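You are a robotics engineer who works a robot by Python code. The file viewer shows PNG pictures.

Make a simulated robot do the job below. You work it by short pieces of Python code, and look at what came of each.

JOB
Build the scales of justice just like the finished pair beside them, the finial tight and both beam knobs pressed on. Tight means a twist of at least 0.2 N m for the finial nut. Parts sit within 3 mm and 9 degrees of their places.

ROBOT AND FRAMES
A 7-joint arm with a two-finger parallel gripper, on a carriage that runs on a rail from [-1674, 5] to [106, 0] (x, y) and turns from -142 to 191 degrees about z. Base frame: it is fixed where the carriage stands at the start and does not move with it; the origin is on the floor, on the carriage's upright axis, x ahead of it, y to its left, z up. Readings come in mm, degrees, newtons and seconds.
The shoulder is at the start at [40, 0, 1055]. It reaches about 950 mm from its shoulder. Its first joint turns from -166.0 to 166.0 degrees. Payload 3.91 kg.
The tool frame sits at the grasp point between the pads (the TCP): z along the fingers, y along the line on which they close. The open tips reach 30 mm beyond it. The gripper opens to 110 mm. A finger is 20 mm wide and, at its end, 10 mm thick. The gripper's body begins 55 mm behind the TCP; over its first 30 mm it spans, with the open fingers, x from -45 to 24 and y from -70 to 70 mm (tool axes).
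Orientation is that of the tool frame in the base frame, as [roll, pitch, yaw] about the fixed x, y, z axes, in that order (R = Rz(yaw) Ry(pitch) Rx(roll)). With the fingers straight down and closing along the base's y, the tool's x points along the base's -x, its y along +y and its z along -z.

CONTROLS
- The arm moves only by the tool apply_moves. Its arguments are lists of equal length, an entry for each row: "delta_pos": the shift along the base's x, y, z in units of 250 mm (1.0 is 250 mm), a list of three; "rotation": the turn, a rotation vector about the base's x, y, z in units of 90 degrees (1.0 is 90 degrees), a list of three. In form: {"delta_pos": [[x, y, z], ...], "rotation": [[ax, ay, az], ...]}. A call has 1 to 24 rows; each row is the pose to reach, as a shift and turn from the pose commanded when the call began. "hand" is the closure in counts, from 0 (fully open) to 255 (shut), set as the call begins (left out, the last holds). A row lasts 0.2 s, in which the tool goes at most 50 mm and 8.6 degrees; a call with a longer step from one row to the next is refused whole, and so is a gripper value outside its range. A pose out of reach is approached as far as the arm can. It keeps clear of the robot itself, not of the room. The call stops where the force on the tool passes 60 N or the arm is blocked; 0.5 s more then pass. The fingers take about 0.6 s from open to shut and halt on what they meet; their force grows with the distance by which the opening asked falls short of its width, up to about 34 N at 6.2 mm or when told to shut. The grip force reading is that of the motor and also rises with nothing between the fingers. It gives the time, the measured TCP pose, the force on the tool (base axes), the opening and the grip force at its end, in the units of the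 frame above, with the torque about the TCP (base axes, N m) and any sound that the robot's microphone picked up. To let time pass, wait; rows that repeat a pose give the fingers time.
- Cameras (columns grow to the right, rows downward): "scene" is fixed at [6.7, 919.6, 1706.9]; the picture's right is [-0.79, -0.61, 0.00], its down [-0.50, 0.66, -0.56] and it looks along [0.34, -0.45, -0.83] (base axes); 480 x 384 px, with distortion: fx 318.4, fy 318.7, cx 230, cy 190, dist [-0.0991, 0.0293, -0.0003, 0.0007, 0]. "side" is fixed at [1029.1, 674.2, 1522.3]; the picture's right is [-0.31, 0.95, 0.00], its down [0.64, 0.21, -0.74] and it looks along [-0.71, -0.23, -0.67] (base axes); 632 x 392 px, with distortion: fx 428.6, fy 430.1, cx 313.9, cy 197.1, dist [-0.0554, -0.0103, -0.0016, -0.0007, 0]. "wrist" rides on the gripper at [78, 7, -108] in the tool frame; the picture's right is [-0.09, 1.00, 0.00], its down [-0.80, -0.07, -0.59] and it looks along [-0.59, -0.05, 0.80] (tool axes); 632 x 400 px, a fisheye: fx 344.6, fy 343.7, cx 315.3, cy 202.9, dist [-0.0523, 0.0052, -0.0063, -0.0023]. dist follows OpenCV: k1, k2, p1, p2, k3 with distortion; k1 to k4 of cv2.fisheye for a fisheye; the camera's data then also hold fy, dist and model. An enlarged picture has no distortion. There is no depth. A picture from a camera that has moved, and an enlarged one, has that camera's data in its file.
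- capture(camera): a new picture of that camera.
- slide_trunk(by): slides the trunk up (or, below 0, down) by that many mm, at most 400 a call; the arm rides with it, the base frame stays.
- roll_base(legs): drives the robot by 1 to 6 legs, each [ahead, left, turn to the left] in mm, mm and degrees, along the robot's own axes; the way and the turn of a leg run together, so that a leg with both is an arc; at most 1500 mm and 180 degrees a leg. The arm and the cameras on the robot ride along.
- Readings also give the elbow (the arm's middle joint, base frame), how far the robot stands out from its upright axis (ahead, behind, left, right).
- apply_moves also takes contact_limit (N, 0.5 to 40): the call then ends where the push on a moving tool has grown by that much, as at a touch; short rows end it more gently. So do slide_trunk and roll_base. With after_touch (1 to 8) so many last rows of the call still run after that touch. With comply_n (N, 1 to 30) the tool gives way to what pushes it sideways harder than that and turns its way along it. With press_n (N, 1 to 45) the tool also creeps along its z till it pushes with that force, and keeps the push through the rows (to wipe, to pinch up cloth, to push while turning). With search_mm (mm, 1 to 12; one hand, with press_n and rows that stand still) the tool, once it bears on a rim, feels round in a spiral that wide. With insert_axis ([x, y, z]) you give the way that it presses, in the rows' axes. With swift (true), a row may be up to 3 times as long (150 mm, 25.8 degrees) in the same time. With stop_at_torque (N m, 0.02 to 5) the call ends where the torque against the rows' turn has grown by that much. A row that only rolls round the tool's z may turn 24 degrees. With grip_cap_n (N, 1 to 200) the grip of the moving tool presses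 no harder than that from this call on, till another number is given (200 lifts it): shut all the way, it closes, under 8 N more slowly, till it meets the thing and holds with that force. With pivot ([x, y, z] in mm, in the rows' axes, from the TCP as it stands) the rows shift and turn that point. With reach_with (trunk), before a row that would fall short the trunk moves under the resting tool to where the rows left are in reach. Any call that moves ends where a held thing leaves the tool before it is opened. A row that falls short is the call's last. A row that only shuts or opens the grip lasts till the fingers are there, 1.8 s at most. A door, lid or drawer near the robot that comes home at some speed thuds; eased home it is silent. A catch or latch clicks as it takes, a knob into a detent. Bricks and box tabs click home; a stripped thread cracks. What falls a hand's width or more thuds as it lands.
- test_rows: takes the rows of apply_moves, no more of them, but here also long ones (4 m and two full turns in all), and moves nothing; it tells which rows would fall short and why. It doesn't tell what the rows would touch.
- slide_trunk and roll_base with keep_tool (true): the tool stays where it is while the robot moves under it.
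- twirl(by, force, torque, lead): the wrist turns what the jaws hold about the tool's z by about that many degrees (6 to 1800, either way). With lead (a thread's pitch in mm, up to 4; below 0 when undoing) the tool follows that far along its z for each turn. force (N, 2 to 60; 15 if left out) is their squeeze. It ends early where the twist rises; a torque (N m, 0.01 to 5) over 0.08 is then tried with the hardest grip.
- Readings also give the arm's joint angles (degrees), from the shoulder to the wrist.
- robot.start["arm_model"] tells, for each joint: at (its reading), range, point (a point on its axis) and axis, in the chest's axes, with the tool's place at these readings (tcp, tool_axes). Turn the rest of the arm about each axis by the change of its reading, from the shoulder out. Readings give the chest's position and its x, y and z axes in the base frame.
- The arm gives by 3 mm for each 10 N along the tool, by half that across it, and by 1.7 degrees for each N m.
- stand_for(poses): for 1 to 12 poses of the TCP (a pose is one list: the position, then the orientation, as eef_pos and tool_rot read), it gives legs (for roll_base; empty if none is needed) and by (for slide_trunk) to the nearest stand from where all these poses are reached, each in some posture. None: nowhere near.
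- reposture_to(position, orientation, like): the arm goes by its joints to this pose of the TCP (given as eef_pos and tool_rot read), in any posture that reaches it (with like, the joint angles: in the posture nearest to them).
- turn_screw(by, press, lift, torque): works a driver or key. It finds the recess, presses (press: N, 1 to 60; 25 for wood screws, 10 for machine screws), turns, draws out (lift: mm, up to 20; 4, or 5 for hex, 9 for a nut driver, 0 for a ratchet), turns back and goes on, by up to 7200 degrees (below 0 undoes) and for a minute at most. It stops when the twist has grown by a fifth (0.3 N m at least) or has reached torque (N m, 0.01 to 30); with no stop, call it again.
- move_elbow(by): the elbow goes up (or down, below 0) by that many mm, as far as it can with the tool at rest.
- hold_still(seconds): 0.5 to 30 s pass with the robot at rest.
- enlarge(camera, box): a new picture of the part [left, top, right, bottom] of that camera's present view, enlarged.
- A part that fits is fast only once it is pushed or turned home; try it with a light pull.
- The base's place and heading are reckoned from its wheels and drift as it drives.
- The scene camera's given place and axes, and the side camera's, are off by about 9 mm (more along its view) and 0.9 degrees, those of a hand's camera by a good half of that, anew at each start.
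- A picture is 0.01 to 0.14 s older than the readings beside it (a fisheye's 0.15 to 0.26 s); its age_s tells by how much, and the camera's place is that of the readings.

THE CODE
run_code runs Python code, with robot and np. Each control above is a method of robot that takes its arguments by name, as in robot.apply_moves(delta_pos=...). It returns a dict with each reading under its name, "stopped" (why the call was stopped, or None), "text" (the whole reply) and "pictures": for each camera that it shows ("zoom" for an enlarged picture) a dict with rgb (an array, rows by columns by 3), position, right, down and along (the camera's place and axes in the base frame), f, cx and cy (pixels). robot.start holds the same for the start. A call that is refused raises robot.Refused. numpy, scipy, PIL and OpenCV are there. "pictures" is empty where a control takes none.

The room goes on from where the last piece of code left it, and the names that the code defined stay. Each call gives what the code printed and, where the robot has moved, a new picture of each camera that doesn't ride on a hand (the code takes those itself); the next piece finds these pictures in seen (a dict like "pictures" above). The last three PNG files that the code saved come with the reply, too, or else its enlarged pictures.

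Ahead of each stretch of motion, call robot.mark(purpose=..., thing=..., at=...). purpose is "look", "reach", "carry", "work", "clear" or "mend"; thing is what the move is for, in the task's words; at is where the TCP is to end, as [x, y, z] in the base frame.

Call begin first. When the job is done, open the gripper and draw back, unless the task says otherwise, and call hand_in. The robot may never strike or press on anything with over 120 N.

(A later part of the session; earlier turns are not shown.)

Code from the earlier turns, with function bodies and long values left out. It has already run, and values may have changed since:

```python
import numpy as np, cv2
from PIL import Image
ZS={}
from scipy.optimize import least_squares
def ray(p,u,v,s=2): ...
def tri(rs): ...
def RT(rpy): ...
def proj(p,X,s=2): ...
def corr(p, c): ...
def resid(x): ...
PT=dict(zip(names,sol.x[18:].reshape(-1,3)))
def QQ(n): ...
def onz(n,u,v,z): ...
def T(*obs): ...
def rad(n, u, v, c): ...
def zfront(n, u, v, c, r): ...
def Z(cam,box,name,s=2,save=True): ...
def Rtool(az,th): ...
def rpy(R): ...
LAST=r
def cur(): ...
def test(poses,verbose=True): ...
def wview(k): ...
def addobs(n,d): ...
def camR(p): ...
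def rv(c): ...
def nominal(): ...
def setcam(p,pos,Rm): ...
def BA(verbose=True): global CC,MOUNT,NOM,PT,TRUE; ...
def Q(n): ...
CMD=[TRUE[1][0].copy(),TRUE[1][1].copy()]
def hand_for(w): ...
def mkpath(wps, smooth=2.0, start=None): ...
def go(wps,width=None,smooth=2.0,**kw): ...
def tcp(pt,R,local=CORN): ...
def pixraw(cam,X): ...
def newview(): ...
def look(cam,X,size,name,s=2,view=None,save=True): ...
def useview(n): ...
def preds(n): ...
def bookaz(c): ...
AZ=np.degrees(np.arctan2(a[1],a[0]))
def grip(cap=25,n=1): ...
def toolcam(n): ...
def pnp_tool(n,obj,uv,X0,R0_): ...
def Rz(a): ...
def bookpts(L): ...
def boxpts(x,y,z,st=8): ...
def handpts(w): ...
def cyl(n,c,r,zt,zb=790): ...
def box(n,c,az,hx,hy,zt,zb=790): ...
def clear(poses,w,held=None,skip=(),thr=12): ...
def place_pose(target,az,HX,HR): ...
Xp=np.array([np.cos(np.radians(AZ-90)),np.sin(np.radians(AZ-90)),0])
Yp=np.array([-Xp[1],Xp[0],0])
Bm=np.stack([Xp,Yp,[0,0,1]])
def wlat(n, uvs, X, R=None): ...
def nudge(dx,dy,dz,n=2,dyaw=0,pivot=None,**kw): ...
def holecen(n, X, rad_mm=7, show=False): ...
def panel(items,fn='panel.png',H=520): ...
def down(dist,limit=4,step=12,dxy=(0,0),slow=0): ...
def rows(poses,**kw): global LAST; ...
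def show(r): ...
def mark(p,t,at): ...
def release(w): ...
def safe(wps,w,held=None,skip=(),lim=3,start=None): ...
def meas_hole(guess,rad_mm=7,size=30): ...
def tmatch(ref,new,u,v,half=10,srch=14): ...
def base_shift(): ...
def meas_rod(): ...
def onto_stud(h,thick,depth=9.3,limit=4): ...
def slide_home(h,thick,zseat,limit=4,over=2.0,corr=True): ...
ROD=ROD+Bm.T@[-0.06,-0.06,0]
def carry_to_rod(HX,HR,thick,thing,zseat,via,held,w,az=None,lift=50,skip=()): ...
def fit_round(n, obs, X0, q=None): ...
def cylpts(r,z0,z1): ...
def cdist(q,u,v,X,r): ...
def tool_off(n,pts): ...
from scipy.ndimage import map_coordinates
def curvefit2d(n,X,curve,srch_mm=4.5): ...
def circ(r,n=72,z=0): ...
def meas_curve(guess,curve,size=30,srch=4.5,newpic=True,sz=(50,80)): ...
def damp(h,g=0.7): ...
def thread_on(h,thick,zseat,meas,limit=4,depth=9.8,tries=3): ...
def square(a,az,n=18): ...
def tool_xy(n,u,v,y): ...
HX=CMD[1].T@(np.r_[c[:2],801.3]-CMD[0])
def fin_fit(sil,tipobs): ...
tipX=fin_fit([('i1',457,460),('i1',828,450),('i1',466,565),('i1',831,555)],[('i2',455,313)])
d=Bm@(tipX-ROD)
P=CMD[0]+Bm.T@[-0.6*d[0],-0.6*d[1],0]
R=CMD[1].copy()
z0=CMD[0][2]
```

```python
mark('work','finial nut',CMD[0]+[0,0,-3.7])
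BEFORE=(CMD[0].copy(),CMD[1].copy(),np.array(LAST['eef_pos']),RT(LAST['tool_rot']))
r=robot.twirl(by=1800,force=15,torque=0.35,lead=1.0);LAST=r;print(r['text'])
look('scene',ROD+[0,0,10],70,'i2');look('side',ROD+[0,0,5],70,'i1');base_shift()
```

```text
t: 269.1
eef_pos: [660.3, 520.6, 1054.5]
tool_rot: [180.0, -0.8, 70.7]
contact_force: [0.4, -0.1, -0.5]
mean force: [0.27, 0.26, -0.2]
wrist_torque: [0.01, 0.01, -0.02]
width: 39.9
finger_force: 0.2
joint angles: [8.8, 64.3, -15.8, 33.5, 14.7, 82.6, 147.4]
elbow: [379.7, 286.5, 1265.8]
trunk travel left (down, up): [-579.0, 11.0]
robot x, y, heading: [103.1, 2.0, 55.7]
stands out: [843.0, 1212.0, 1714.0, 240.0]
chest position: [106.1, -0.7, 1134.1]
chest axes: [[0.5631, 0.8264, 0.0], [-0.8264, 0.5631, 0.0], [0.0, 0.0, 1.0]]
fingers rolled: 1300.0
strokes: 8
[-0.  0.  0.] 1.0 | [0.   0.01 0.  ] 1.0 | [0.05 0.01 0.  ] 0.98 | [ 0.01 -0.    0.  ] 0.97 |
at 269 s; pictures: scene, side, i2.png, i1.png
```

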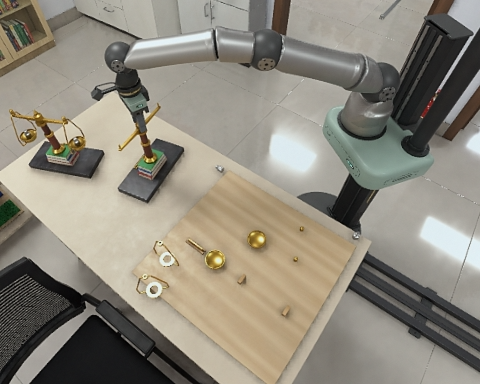

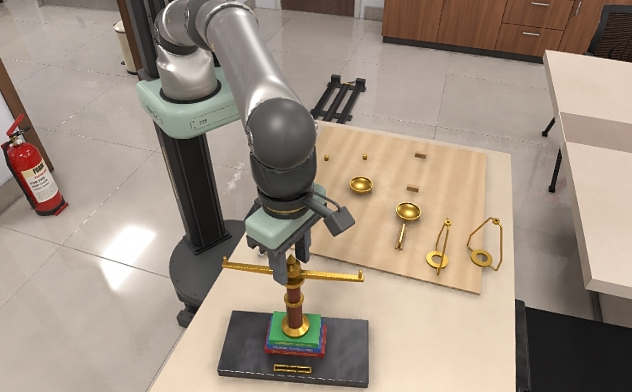

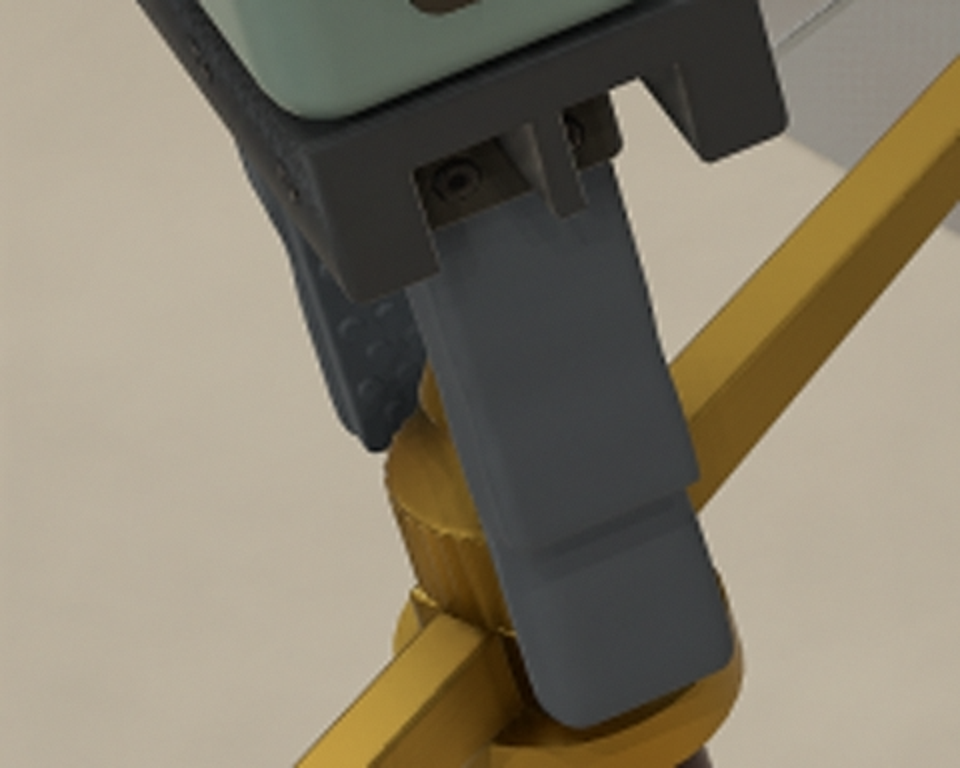

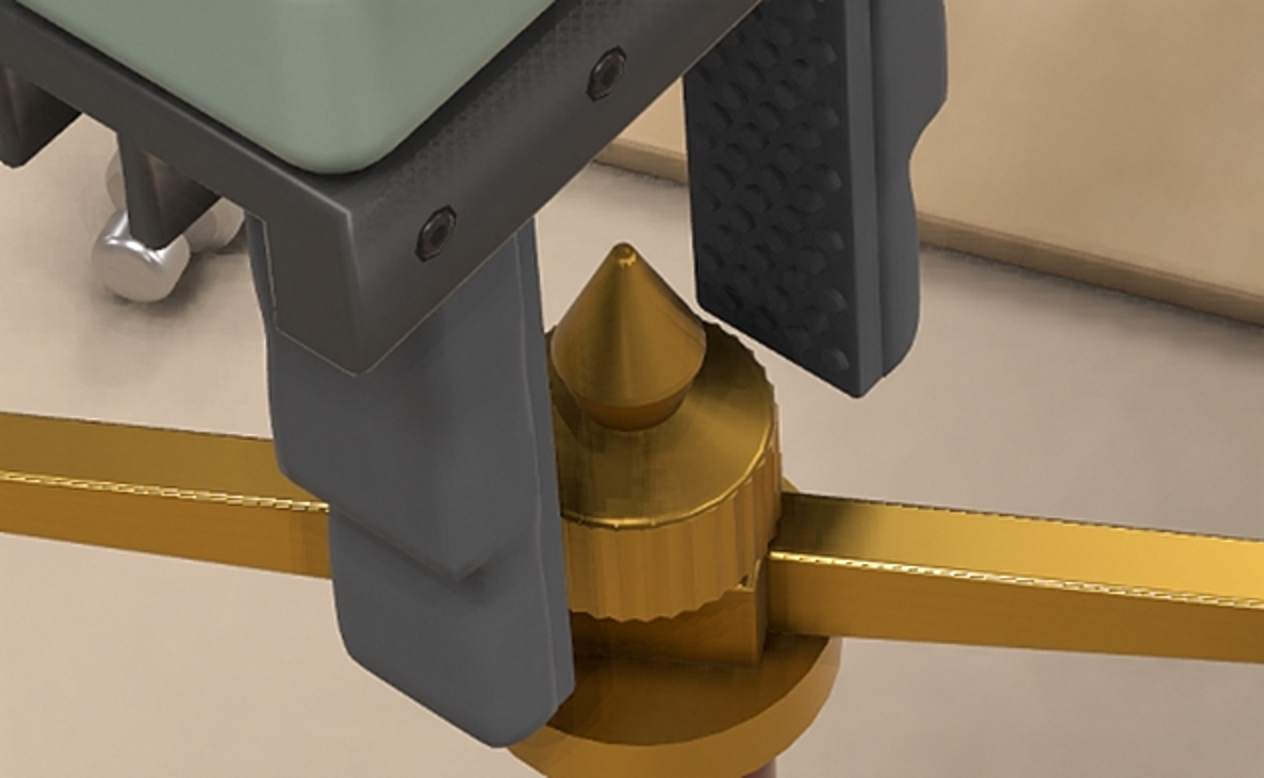

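```python
print({k:v for k,v in r.items() if k not in('text','pictures','chest axes')})
def pins(guessN=None,guessF=None,show=True,z=1037.4):
    out=[];items=[]
    for i,g in enumerate([guessN,guessF]):
        look('side',g,45,'ps%d'%i,save=False);look('scene',g,70,'pc%d'%i,save=False)
        items+=[('ps%d'%i,g,36,[]),('pc%d'%i,g,36,[])]
    panel(items,H=320)
gN=ROD-Yp*99.2-Xp*9+[0,0,2];gF=ROD+Yp*99.2+Xp*9+[0,0,2]
pins(gN,gF)
def frompanel(n,X,size,H,u,v):
    q=Q(n);c=proj(q,X,1)[0];sc=q['f']/((X-q['position'])@q['along']);k=H/(size*sc);p=c+(np.array([u%H,v])-H/2)/k;return (n,(p[0]+.5)*2-.5,(p[1]+.5)*2-.5)
```

```text
{'stopped': None, 't': 269.1, 'eef_pos': [660.3, 520.6, 1054.5], 'tool_rot': [180.0, -0.8, 70.7], 'contact_force': [0.4, -0.1, -0.5], 'mean force': [0.27, 0.26, -0.2], 'wrist_torque': [0.01, 0.01, -0.02], 'width': 39.9, 'finger_force': 0.2, 'joint angles': [8.8, 64.3, -15.8, 33.5, 14.7, 82.6, 147.4], 'elbow': [379.7, 286.5, 1265.8], 'trunk travel left (down, up)': [-579.0, 11.0], 'robot x, y, heading': [103.1, 2.0, 55.7], 'stands out': [843.0, 1212.0, 1714.0, 240.0], 'chest position': [106.1, -0.7, 1134.1], 'fingers rolled': 1300.0, 'strokes': 8}
at 269 s; pictures: panel.png
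```

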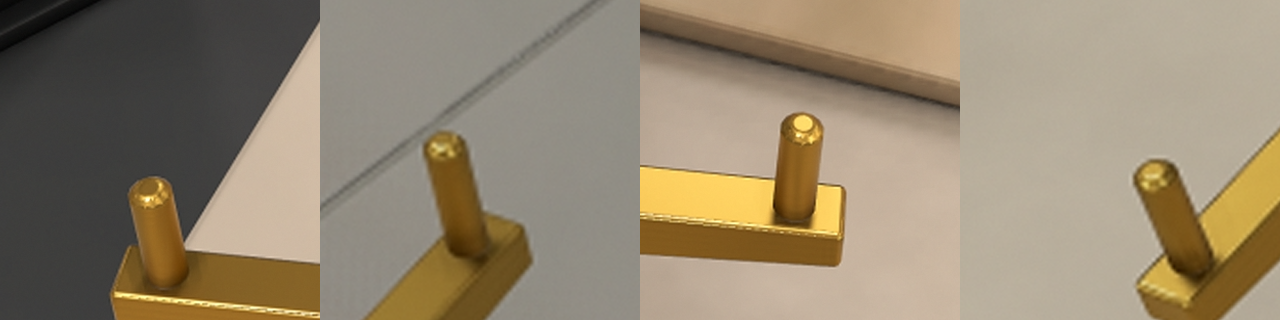

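```python
def pinpos(gN,gF,px):
    N,e1=T(frompanel('ps0',gN,36,320,*px[0]),frompanel('pc0',gN,36,320,*px[1]));F,e2=T(frompanel('ps1',gF,36,320,*px[2]),frompanel('pc1',gF,36,320,*px[3]))
    print('N',Bm@(N-ROD),e1,'F',Bm@(F-ROD),e2,'yaw vs base',np.degrees(np.arctan2(*(F-N)[1::-1]))-AZ);return N,F
PN,PF=pinpos(gN,gF,[(149,187),(443,141),(803,123),(1154,170)])
print(np.degrees(np.arctan2(*(PT['m_k2']-PT['m_k1'])[1::-1])),np.degrees(np.arctan2(*(PT['m_b2']-PT['m_b1'])[1::-1]))-90,PT['m_fin'][2],PT['m_k1'][2])
print('finial tip',zfront('i1',623,250,ROD,0.01) if 0 else rad('i1',623,250,ROD))
```

```text
N [ -4.29 -99.23   2.98] [0.1, 0.1] F [ 4.13 99.38  2.58] [0.1, 0.1] yaw vs base -2.4284224550376905
24.98362567092337 25.19560304054393 1060.5071479633602 1044.4414706584237
finial tip (0.02, 1059.2)
at 269 s; pictures: none, as the robot has not moved
```

```python
r=robot.twirl(by=540,force=15,torque=0.35,lead=1.0);LAST=r;print(r['text'])
gN=ROD-Yp*99.2-Xp*6+[0,0,2];gF=ROD+Yp*99.2+Xp*6+[0,0,2]
pins(gN,gF);base_shift()
```

```text
t: 308.4
eef_pos: [659.6, 523.2, 1053.7]
tool_rot: [179.7, -1.0, 71.1]
contact_force: [-0.4, 0.3, -0.2]
mean force: [0.07, -0.34, 0.03]
wrist_torque: [0.0, 0.01, -0.03]
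width: 39.3
finger_force: 0.1
joint angles: [7.9, 64.9, -19.0, 32.9, 17.6, 82.8, 146.4]
elbow: [378.2, 289.0, 1260.8]
trunk travel left (down, up): [-579.0, 11.0]
robot x, y, heading: [103.1, 2.0, 55.7]
stands out: [844.0, 1212.0, 1714.0, 240.0]
chest position: [106.1, -0.7, 1134.1]
chest axes: [[0.5631, 0.8264, 0.0], [-0.8264, 0.5631, 0.0], [0.0, 0.0, 1.0]]
fingers rolled: 540.0
strokes: 4
[-0.03  0.01  0.  ] 1.0 | [0.02 0.   0.  ] 1.0 | [0.04 0.02 0.  ] 0.98 | [0.01 0.01 0.  ] 0.97 |
at 308 s; pictures: scene, side, panel.png
```

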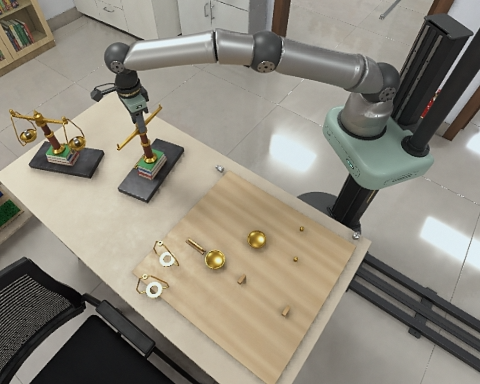

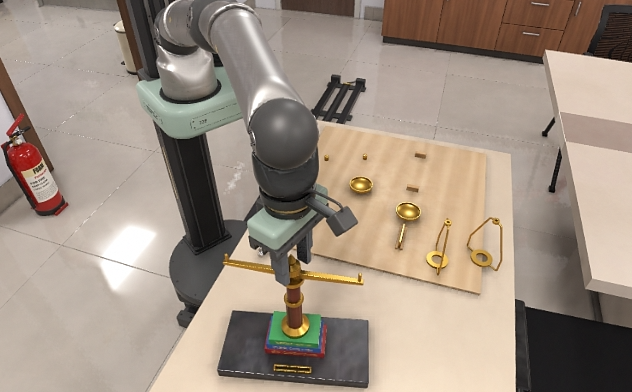

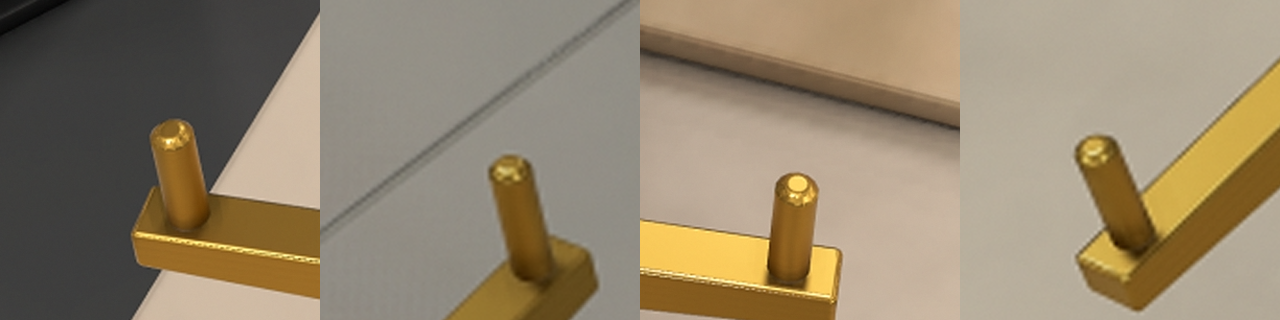

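```python
PN,PF=pinpos(gN,gF,[(170,129),(509,165),(797,184),(1095,146)])
old=ZS['i1'];ZS['i1old']=old
look('side',ROD+[0,0,5],70,'i1');look('scene',ROD+[0,0,10],70,'i2')
CMD[0]=BEFORE[0]+np.array(LAST['eef_pos'])-BEFORE[2];CMD[1]=RT(LAST['tool_rot'])
look('wrist',ROD+[0,0,0],60,'i3',view=newview());
```

```text
N [-10.03 -99.     2.73] [0.1, 0.1] F [ 9.61 98.83  2.29] [0.1, 0.1] yaw vs base -5.668738215578486
at 308 s; pictures: i1.png, i2.png, i3.png
```

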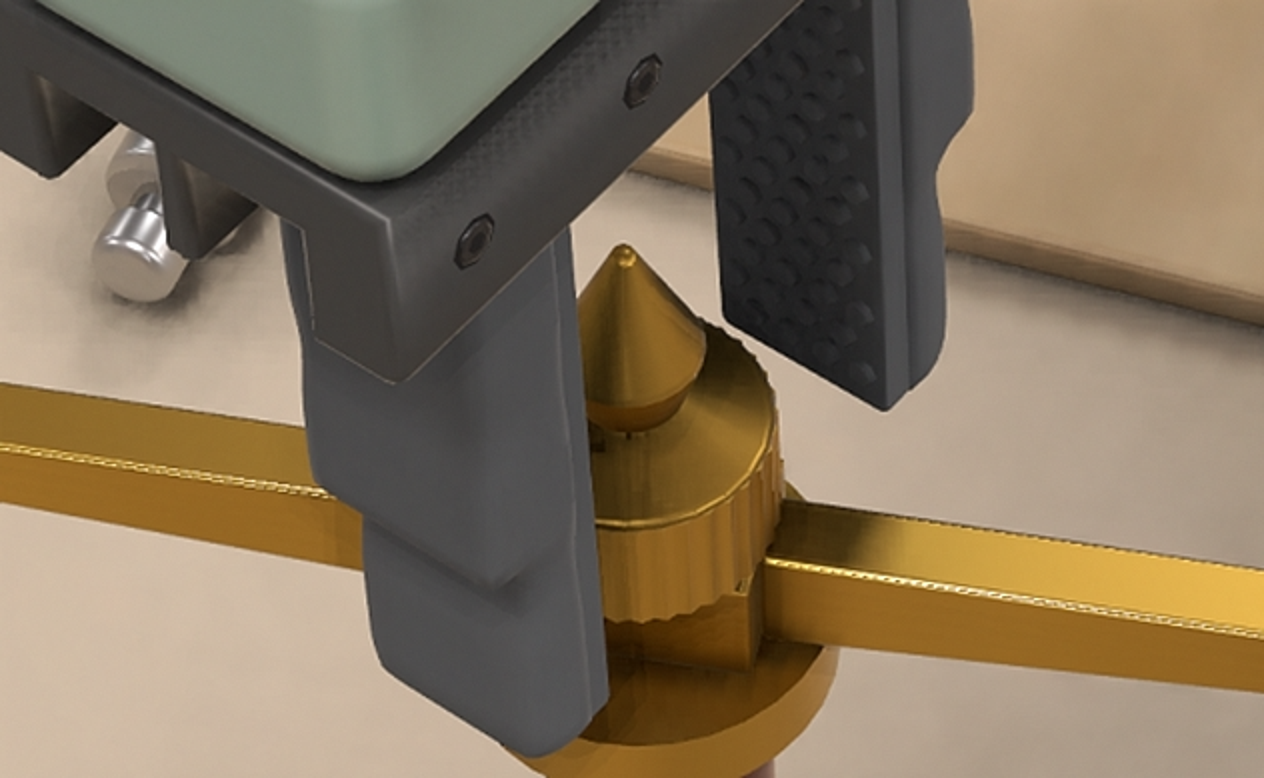

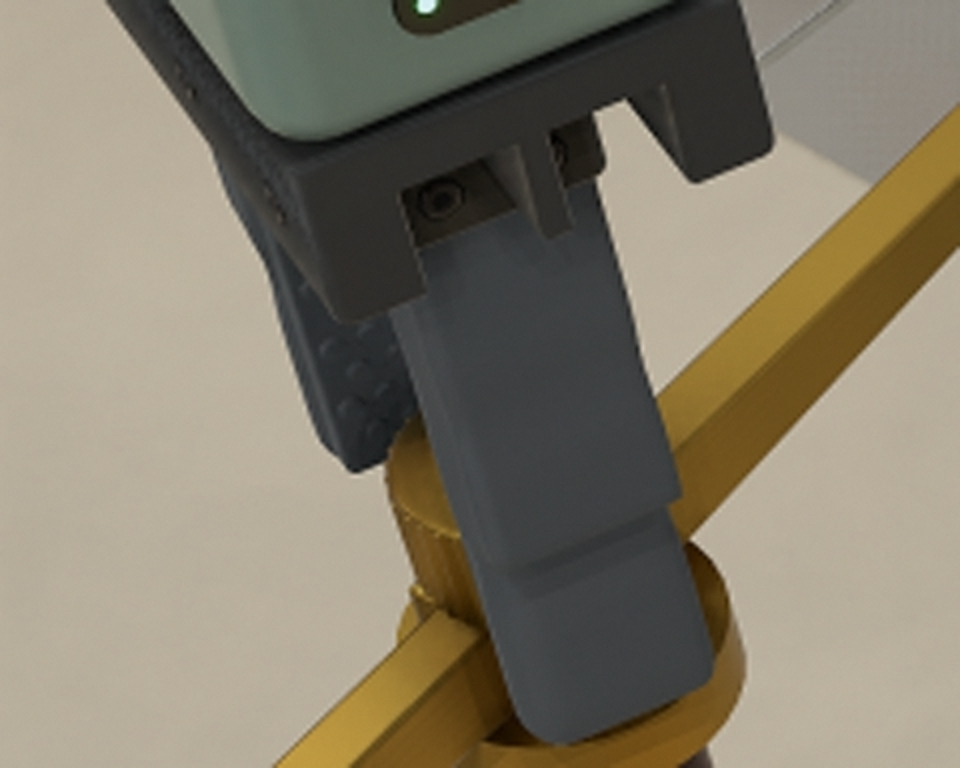

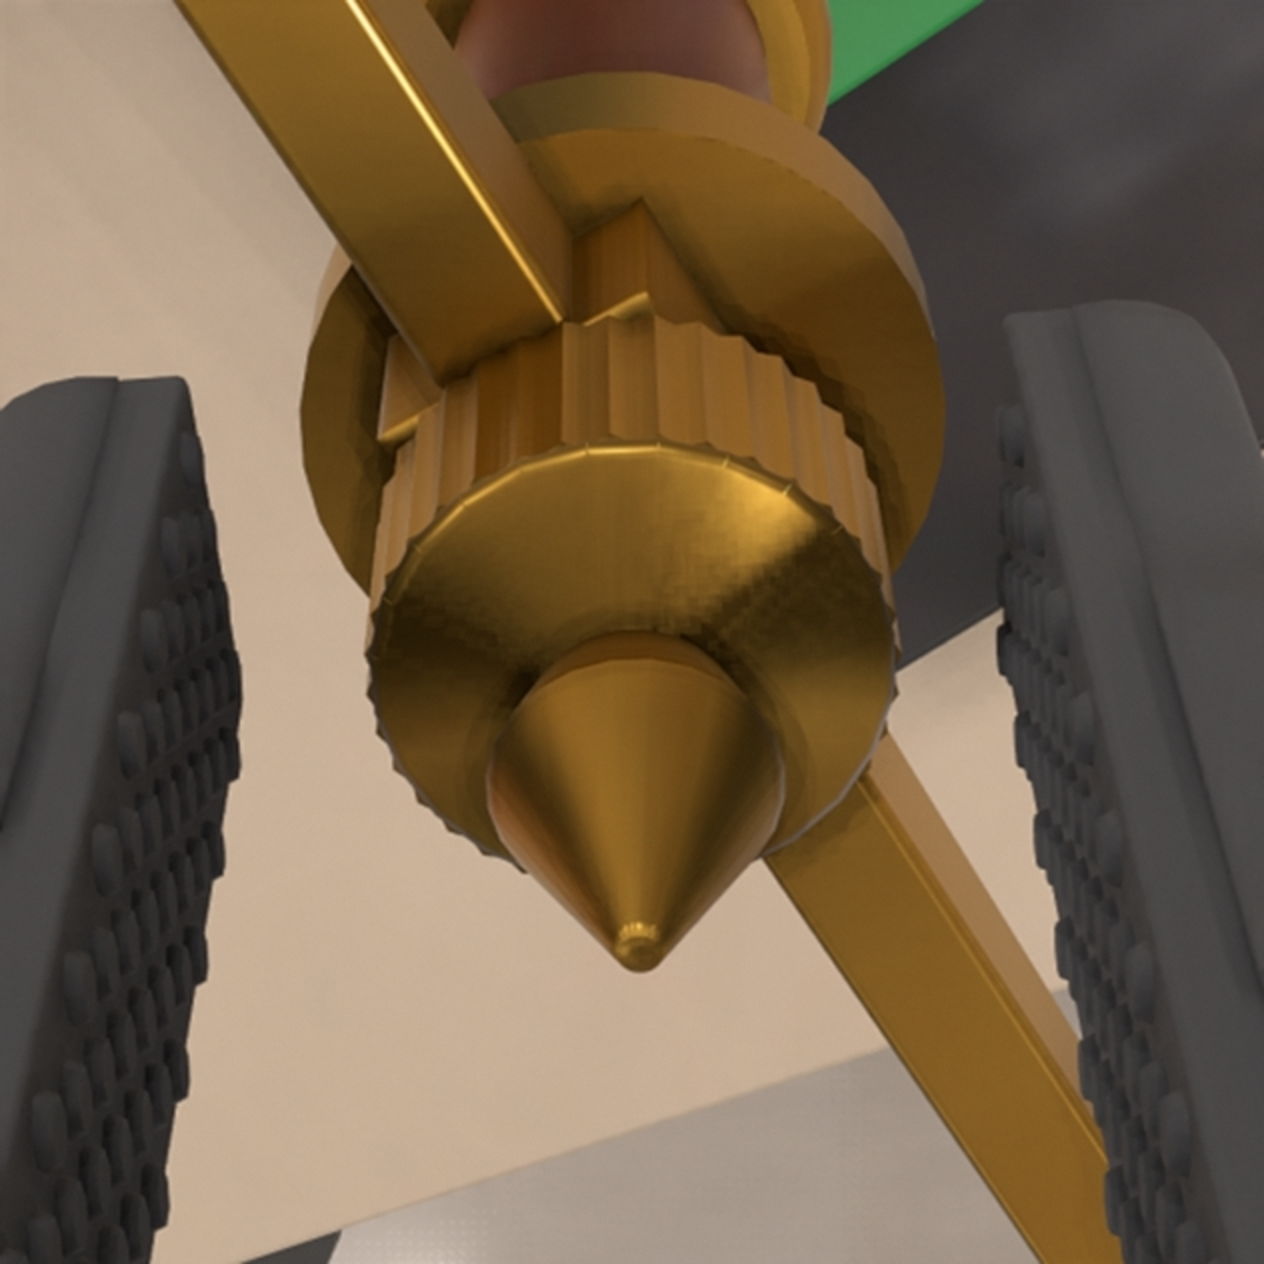

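```python
tipW=np.r_[ROD[:2],1059.0]
X=fit_round('i3',[('c',638,946,-0.6),('s',366,660,13.1),('s',900,650,13.1),('e',630,438,13.1,-23.4),('e',630,314,13.1,-36.1),('s',300,410,17.8),('s',945,405,17.8),('e',625,128,17.8,-47.3)],tipW)
print('true-CMD',tipW-X,'finial tip in tool',CMD[1].T@(X-CMD[0]))
for u,v,xx in[(857,398,-10),(699,307,10)]:
    print('old',ray(Q('i1old'),u,v)[1])
print(proj(Q('i1'),CMD[0]+np.array([[10,-19.7,30],[-10,-19.7,30]])@CMD[1].T).round(),'seen (886,412),(723,321)')
print(proj(Q('i2'),CMD[0]+np.array([[10,19.7,30],[-10,19.7,30]])@CMD[1].T).round(),'seen (357,474)')
```

```text
fit res [ 0.09  0.   -0.03 -0.19  0.01  0.38  0.08  0.04 -0.15  0.43]
true-CMD [ 0.11  0.2  -1.64] finial tip in tool [-2.53  0.98 -3.74]
old [-0.6  -0.22 -0.77]
old [-0.6  -0.24 -0.76]
[[886. 405.]
 [716. 308.]] seen (886,412),(723,321)
[[341. 465.]
 [513. 393.]] seen (357,474)
at 308 s; pictures: none, as the robot has not moved
```

```python
CMD[0]=CMD[0]+[0.1,0.2,-1.3]
Rg=Rtool(340,0);P=np.r_[ROD[:2],1023.3+3.2+30]
mark('work','finial nut',P)
go([(P,Rg,10,8)],smooth=1.5)
rows([(CMD[0],CMD[1])])
look('wrist',ROD+[0,0,0],60,'i3',view=newview());print(proj(Q('i3'),tipW-[0,0,0.6]))
look('side',ROD+[0,0,5],70,'i1',s=1);
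```

```text
t 311.4 pos [ 660.5  519.8 1055.4] -cmd [ 2.2  -1.88 -1.1 ] [0.13 0.06 0.1 ] F [-0.2, -1.0, 0.3] T [-0.01, -0.02, 0.01] w 39.3 0.1 J [11.2, 65.0, -7.5, 31.2, 6.9, 84.0, 60.5] 
t 311.6 pos [ 660.4  519.8 1055.2] -cmd [ 2.1  -1.88 -1.3 ] [0.03 0.09 0.1 ] F [0.3, 0.2, 0.8] T [0.0, 0.0, 0.01] w 39.3 0.0 J [11.2, 65.0, -7.5, 31.2, 6.9, 84.1, 60.5] 
   >> ['mean force: [-0.24, 0.12, -0.1]']
[[631.02 924.87]]
at 312 s; pictures: scene, side, i3.png, i1.png
```

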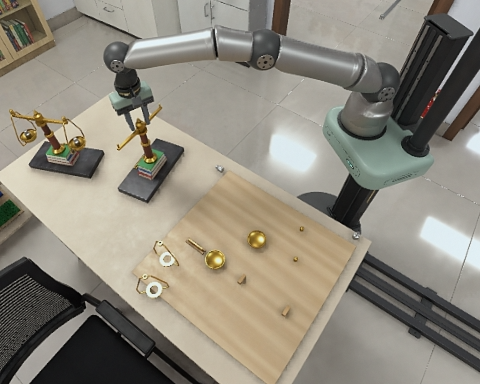

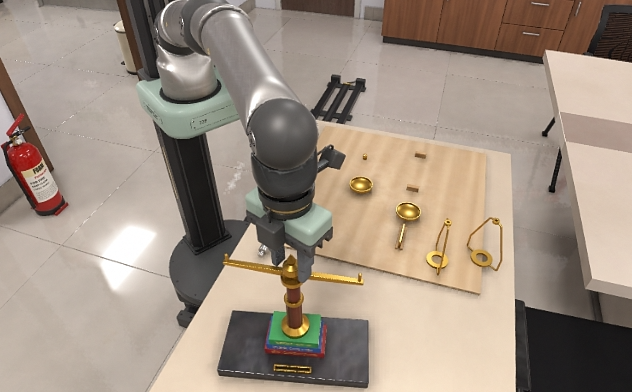

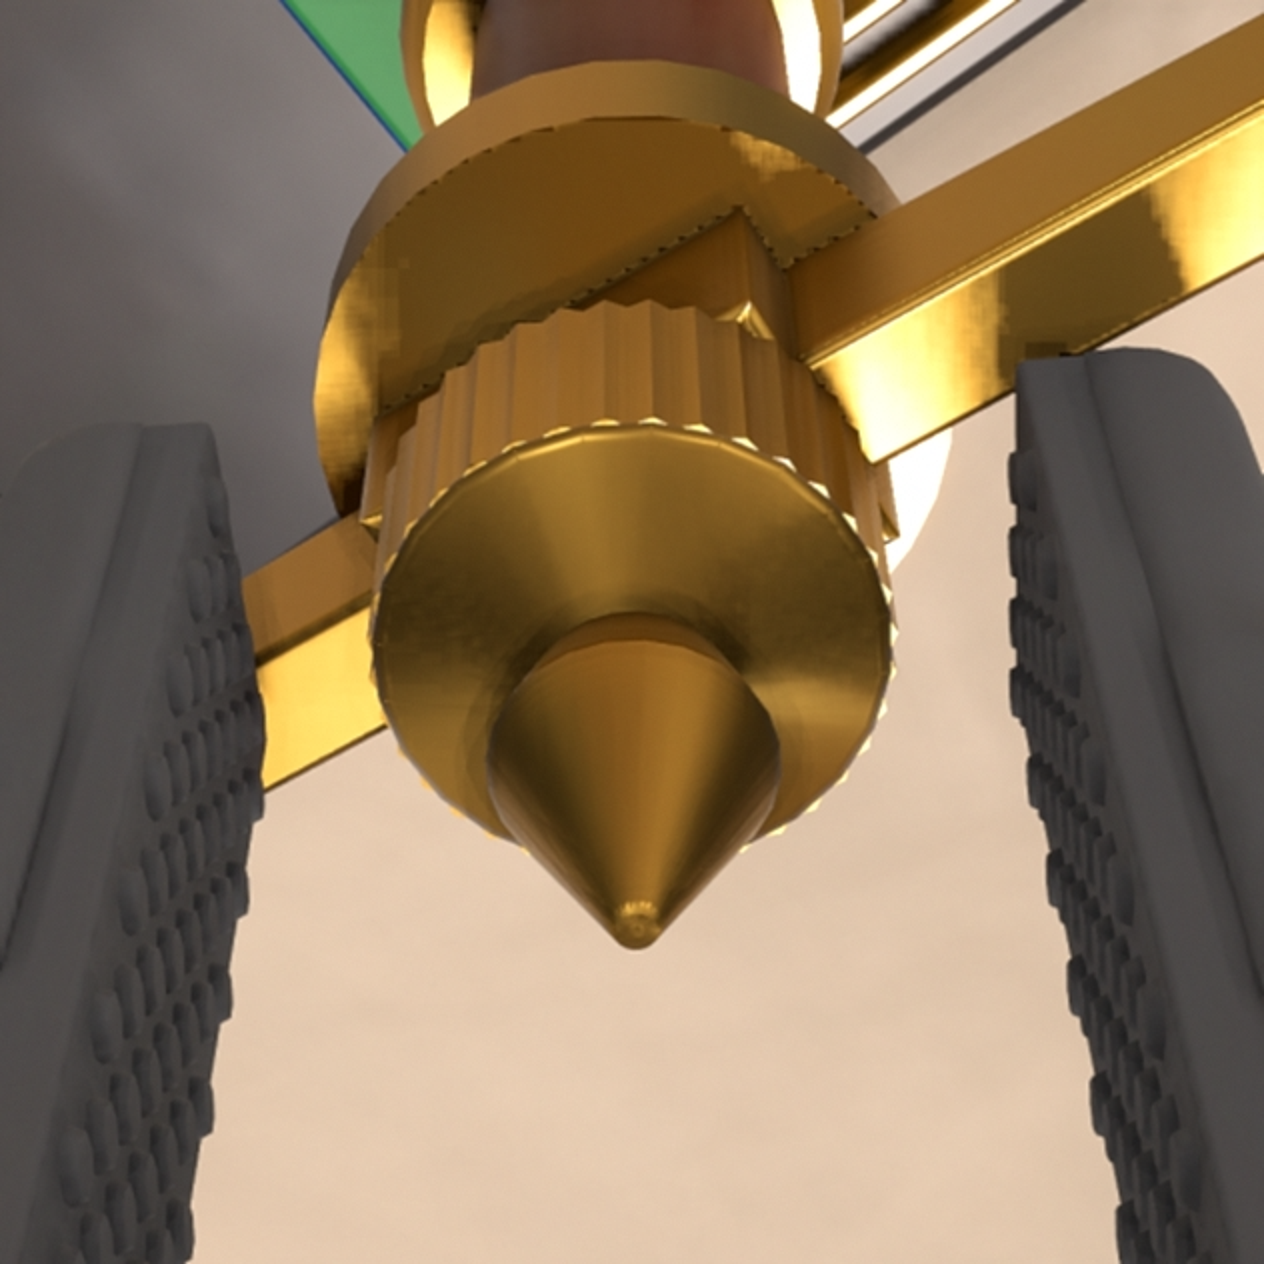

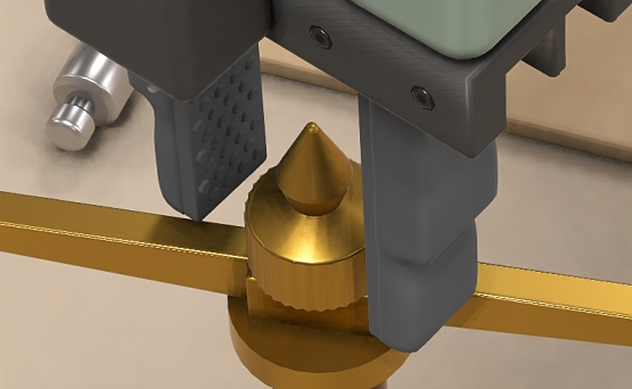

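```python
grip(200)
def turn(total,step,**kw):
    P,R=CMD[0].copy(),CMD[1].copy();n=int(np.ceil(abs(total)/step));y0=LAST['tool_rot'][2]
    r=rows([(P,Rz(total*(i+1)/n)@R) for i in range(n)],**kw)
    d=(LAST['tool_rot'][2]-y0+180)%360-180
    if r['stopped']: CMD[0],CMD[1]=P,Rz(d)@R
    print('turned',round(d,1),'torque',r['wrist_torque']);return r
r=turn(-24,1.5,stop_at_torque=0.33);print(r['text'])
look('wrist',ROD+[0,0,0],60,'i3',view=newview(),s=1);
```

```text
t 312.2 pos [ 660.5  520.1 1055.1] -cmd [ 2.2  -1.58 -1.4 ] [0.13 0.06 0.1 ] F [0.4, 1.1, -0.1] T [0.03, -0.02, 0.05] w 24.9 33.5 J [11.2, 65.0, -7.5, 31.1, 6.9, 84.0, 60.5] 
   >> ['mean force: [0.46, 0.34, -0.12]']
t 316.5 pos [ 660.4  520.  1055. ] -cmd [ 2.1  -1.68 -1.5 ] [0.21 0.08 0.5 ] F [5.3, 3.6, 0.3] T [-0.01, 0.01, 0.24] w 25.1 33.8 J [10.4, 64.8, -10.6, 31.9, 9.8, 83.7, 83.2] 
turned -23.6 torque [-0.01, 0.01, 0.24]
t: 316.5
eef_pos: [660.4, 520.0, 1055.0]
tool_rot: [179.9, -0.2, 136.5]
contact_force: [5.3, 3.6, 0.3]
wrist_torque: [-0.01, 0.01, 0.24]
width: 25.1
finger_force: 33.8
joint angles: [10.4, 64.8, -10.6, 31.9, 9.8, 83.7, 83.2]
elbow: [386.7, 282.5, 1262.3]
joints allow a turn about the tool's z of: [90.0, -260.0]
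trunk travel left (down, up): [-579.0, 11.0]
robot x, y, heading: [103.1, 2.0, 55.7]
stands out: [802.0, 1212.0, 1714.0, 240.0]
chest position: [106.4, -0.4, 1134.1]
chest axes: [[0.5632, 0.8264, -0.0004], [-0.8264, 0.5632, 0.0001], [0.0003, 0.0003, 1.0]]
at 316 s; pictures: scene, side, i3.png
```

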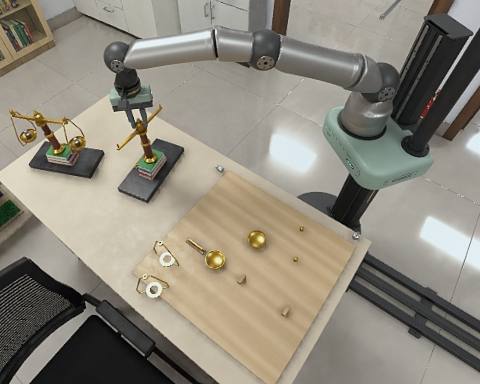

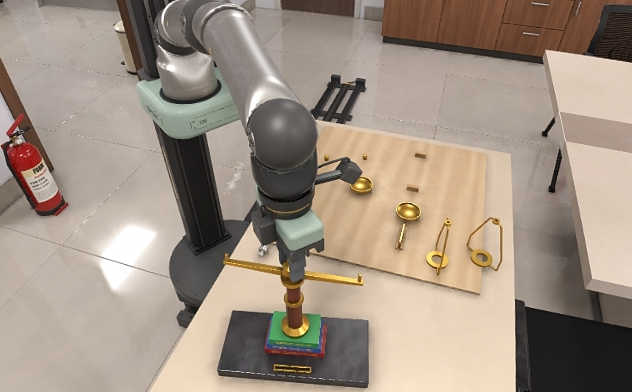

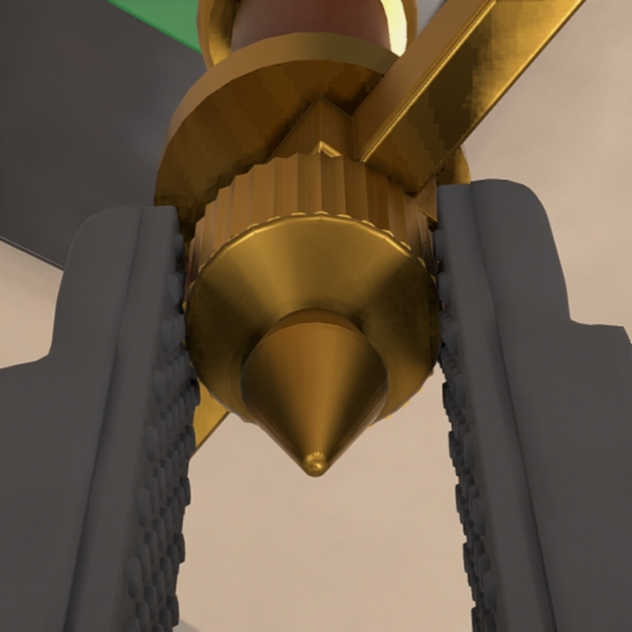

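```python
P,R=CMD[0]+[0.6,0.4,0],CMD[1].copy();y0=LAST['tool_rot'][2]
r=rows([(P,Rz(-2.5*(i+1))@R) for i in range(20)],stop_at_torque=0.13)
d=(LAST['tool_rot'][2]-y0+180)%360-180;print(d)
if r['stopped']: CMD[0],CMD[1]=P,Rz(d)@R
look('wrist',ROD+[0,0,0],60,'i3',view=newview(),s=1);
```

```text
t 320.7 pos [ 660.5  519.9 1054.9] -cmd [ 1.6  -2.18 -1.6 ] [0.11 0.09 0.3 ] F [-0.4, 0.8, 0.2] T [-0.01, 0.02, 0.26] w 25.1 33.9 J [8.8, 65.5, -16.9, 31.2, 15.6, 84.5, 131.8] 
-50.19999999999999
at 321 s; pictures: scene, side, i3.png
```

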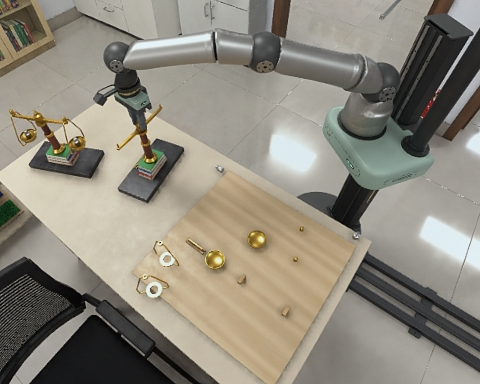

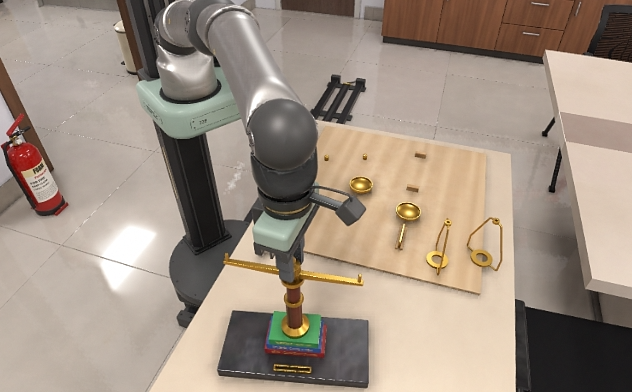

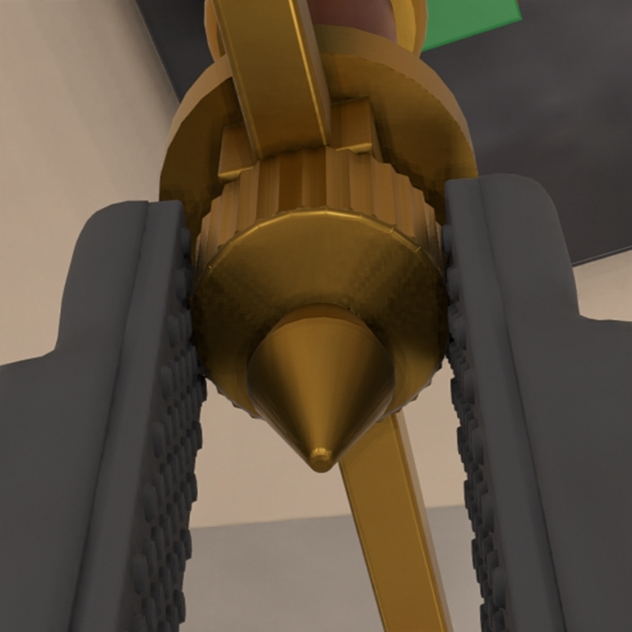

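```python
look('wrist',ROD+[0,0,-4],32,'k1',view=newview(),save=False)
P,R=CMD[0].copy(),CMD[1].copy();y0=LAST['tool_rot'][2]
r=rows([(P,Rz(-2.5*(i+1))@R) for i in range(10)]+[(P,Rz(-25)@R)]*2,stop_at_torque=0.2)
d=(LAST['tool_rot'][2]-y0+180)%360-180;print(d,[l for l in r['text'].split('\n') if 'torque' in l or 'mean' in l])
if r['stopped']: CMD[0],CMD[1]=P,Rz(d)@R
look('wrist',ROD+[0,0,-4],32,'k2',view=newview(),save=False)
Image.fromarray(np.vstack([ZS['k1']['rgb'][60:330],ZS['k2']['rgb'][60:330]])).save('cmp.png')
print([ (ZS[k]['f'],ZS[k]['cx'],ZS[k]['cy']) for k in('k1','k2')])
```

```text
t 323.2 pos [ 659.9  521.1 1054.5] -cmd [ 1.   -0.98 -2.  ] [0.14 0.26 0.6 ] F [-1.5, -0.5, -0.6] T [-0.01, 0.03, 0.15] w 24.6 33.8 J [8.3, 66.3, -19.9, 30.0, 18.5, 85.5, 156.0] 
   >> ['mean force: [-1.14, -0.34, -0.01]']
-24.69999999999999 ['mean force: [-1.14, -0.34, -0.01]', 'wrist_torque: [-0.01, 0.03, 0.15]']
[(2357.6, 307.4, 553.4), (2357.6, 303.7, 549.7)]
at 323 s; pictures: scene, side, cmp.png
```

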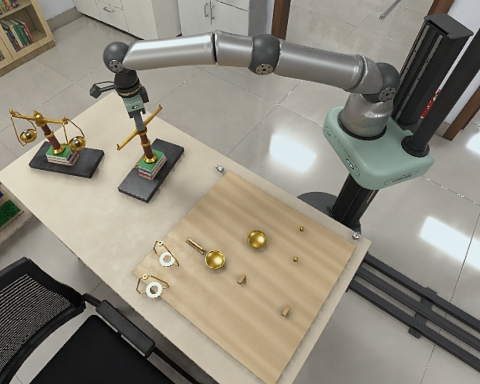

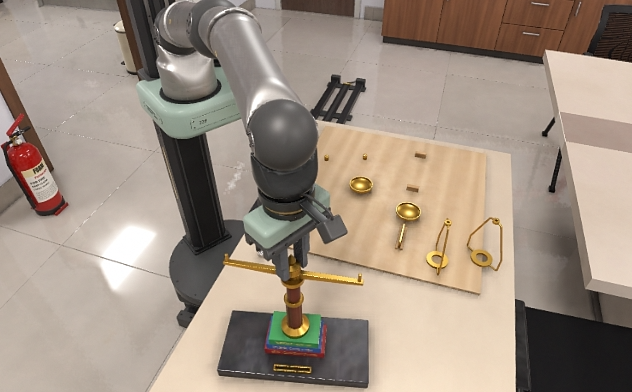

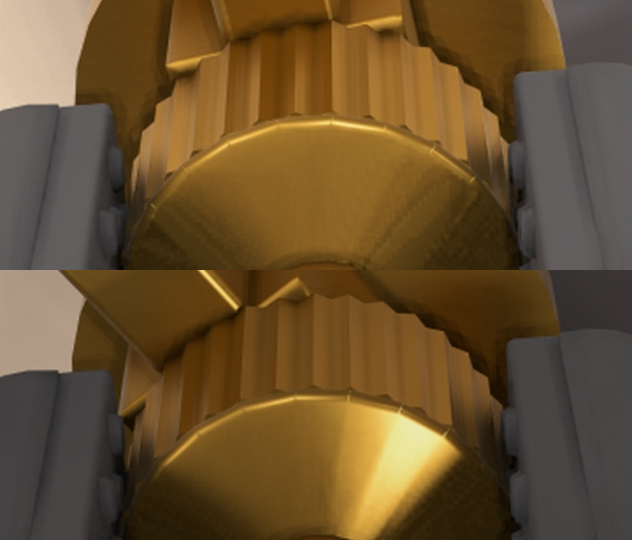

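```python
base_shift()
gN=ROD-Yp*99.2-Xp*10+[0,0,2];gF=ROD+Yp*99.2+Xp*10+[0,0,2]
pins(gN,gF)
look('side',ROD+[0,0,5],70,'i1');
```

```text
[-0.07 -0.03  0.  ] 1.0 | [-0.   -0.01  0.  ] 0.99 | [0.02 0.03 0.  ] 0.97 | [-0.01 -0.03  0.  ] 0.96 |
at 323 s; pictures: panel.png, i1.png
```

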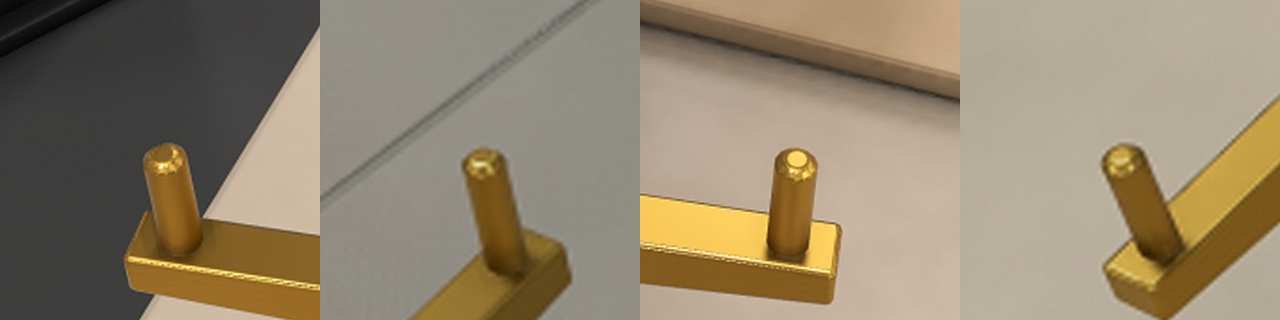

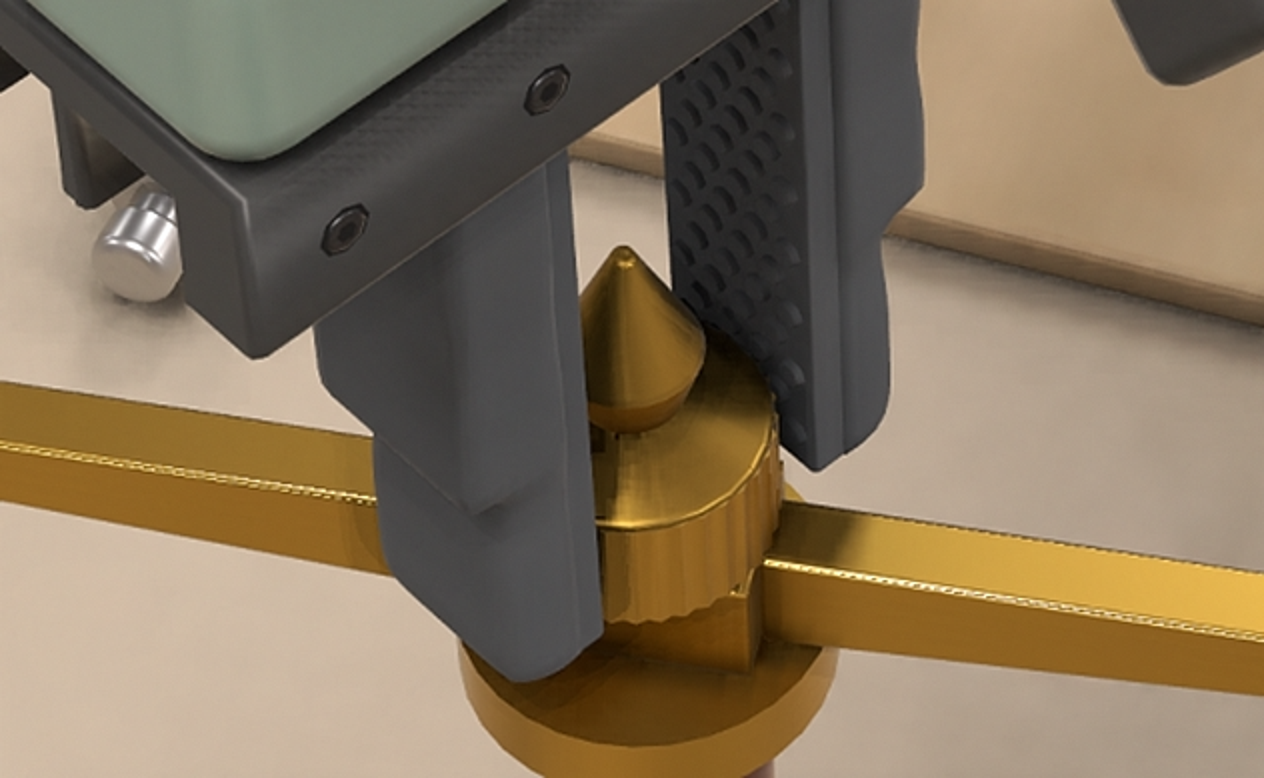

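```python
PN,PF=pinpos(gN,gF,[(162,153),(483,159),(797,159),(1123,153)])
def knurl(a0=-20,a1=50,save=None):
    look('side',np.r_[ROD[:2],1035],40,'kn',save=False);q=Q('kn');im=cv2.cvtColor(ZS['kn']['rgb'],cv2.COLOR_RGB2GRAY).astype(np.float32)
    a=np.arange(a0,a1,0.25);sig=0
    for z in np.linspace(1026,1033,8):
        X=np.c_[ROD[0]+12.9*np.cos(np.radians(a)),ROD[1]+12.9*np.sin(np.radians(a)),np.full(len(a),z)];p=proj(q,X,1)
        sig=sig+map_coordinates(im,p[:,::-1].T,order=1)
    sig=np.log(sig);from scipy.ndimage import uniform_filter1d as uf
    sig=(sig-uf(sig,40))*np.hanning(len(a));c=(sig*np.exp(-1j*np.radians(a)*36)).sum()
    return round(-np.degrees(np.angle(c))/36%10,1),round(abs(c),1)
print('phase now',knurl(20,70))
mark('work','finial nut',CMD[0])
release(36)
go([(np.r_[ROD[:2]+[0.3,0.2],1056.2],Rtool(350,0),10,8.4)],smooth=1.5)
grip(200);print('phase',knurl(-25,25));KN=[ZS['kn']['rgb']]
for i in range(5):
    r=turn(-7,2.4,stop_at_torque=0.45);print('phase',knurl(-25,25));KN.append(ZS['kn']['rgb'])
Image.fromarray(np.vstack([np.hstack([k[150:389,150:480] for k in KN[:3]]),np.hstack([k[150:389,150:480] for k in KN[3:]])])).save('cmp.png')
```

```text
N [-10.61 -99.04   2.49] [0.0, 0.0] F [10.05 98.65  2.37] [0.2, 0.2] yaw vs base -5.967780083615409
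phase now (np.float64(4.6), np.float64(1.4))
t 323.8 pos [ 660.2  520.9 1054.4] -cmd [ 1.3  -1.18 -2.1 ] [0.06 0.31 0.1 ] F [0.0, -0.1, 0.7] T [0.01, -0.02, -0.02] w 35.1 0.1 J [8.3, 66.3, -19.9, 30.1, 18.5, 85.4, 156.5] 
   >> ['mean force: [-0.96, -0.18, 0.07]']
t 327.2 pos [ 659.8  520.  1055.6] -cmd [ 1.2  -1.88 -0.6 ] [0.23 0.16 0.1 ] F [0.0, 0.6, -0.8] T [0.04, 0.0, 0.03] w 35.1 0.1 J [11.7, 65.1, -6.2, 30.9, 5.9, 84.1, 50.8] 
t 327.8 pos [ 659.7  520.2 1055.7] -cmd [ 1.1  -1.68 -0.5 ] [0.23 0.16 0.2 ] F [0.0, -0.9, 0.1] T [0.03, -0.03, 0.03] w 25.0 33.8 J [11.7, 65.1, -6.2, 31.0, 5.9, 84.1, 50.7] 
   >> ['mean force: [-0.16, -0.07, 0.17]']
phase (np.float64(4.0), np.float64(1.0))
t 329.0 pos [ 659.8  520.1 1055.7] -cmd [ 1.2  -1.78 -0.5 ] [0.15 0.16 0.4 ] F [0.0, 0.4, -1.1] T [-0.03, 0.03, 0.14] w 25.0 34.0 J [11.4, 65.2, -7.0, 30.9, 6.6, 84.1, 57.1] 
turned -6.8 torque [-0.03, 0.03, 0.14]
phase (np.float64(3.3), np.float64(1.1))
t 330.0 pos [ 660.   520.  1055.7] -cmd [ 1.4  -1.88 -0.5 ] [0.17 0.14 0.4 ] F [0.1, -0.6, 0.5] T [-0.03, 0.0, 0.15] w 25.0 34.1 J [11.2, 65.2, -8.0, 30.9, 7.4, 84.2, 64.0] 
turned -7.0 torque [-0.03, 0.0, 0.15]
phase (np.float64(3.5), np.float64(1.0))
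t 331.0 pos [ 659.7  520.1 1055.7] -cmd [ 1.1  -1.78 -0.5 ] [0.27 0.07 0.3 ] F [-0.6, 2.1, 0.5] T [0.02, 0.01, 0.14] w 24.0 33.9 J [11.0, 65.0, -8.9, 31.4, 8.3, 83.9, 70.9] 
turned -7.1 torque [0.02, 0.01, 0.14]
phase (np.float64(3.4), np.float64(1.2))
t 332.1 pos [ 659.8  520.  1055.7] -cmd [ 1.2  -1.88 -0.5 ] [0.03 0.36 0.5 ] F [0.2, 1.5, 1.0] T [0.01, 0.05, 0.28] w 24.0 33.7 J [10.8, 65.5, -9.7, 30.3, 9.2, 84.7, 77.5] 
turned -6.8 torque [0.01, 0.05, 0.28]
phase (np.float64(4.0), np.float64(2.5))
t 332.9 pos [ 659.8  519.9 1055.7] -cmd [ 1.2  -1.98 -0.5 ] [0.14 0.28 0.8 ] F [-0.4, -0.7, -0.1] T [0.0, 0.0, 0.34] w 24.7 34.0 J [10.6, 65.5, -10.6, 30.5, 10.0, 84.6, 84.0] 
turned -6.7 torque [0.0, 0.0, 0.34]
phase (np.float64(4.6), np.float64(1.2))
at 333 s; pictures: scene, side, cmp.png
```

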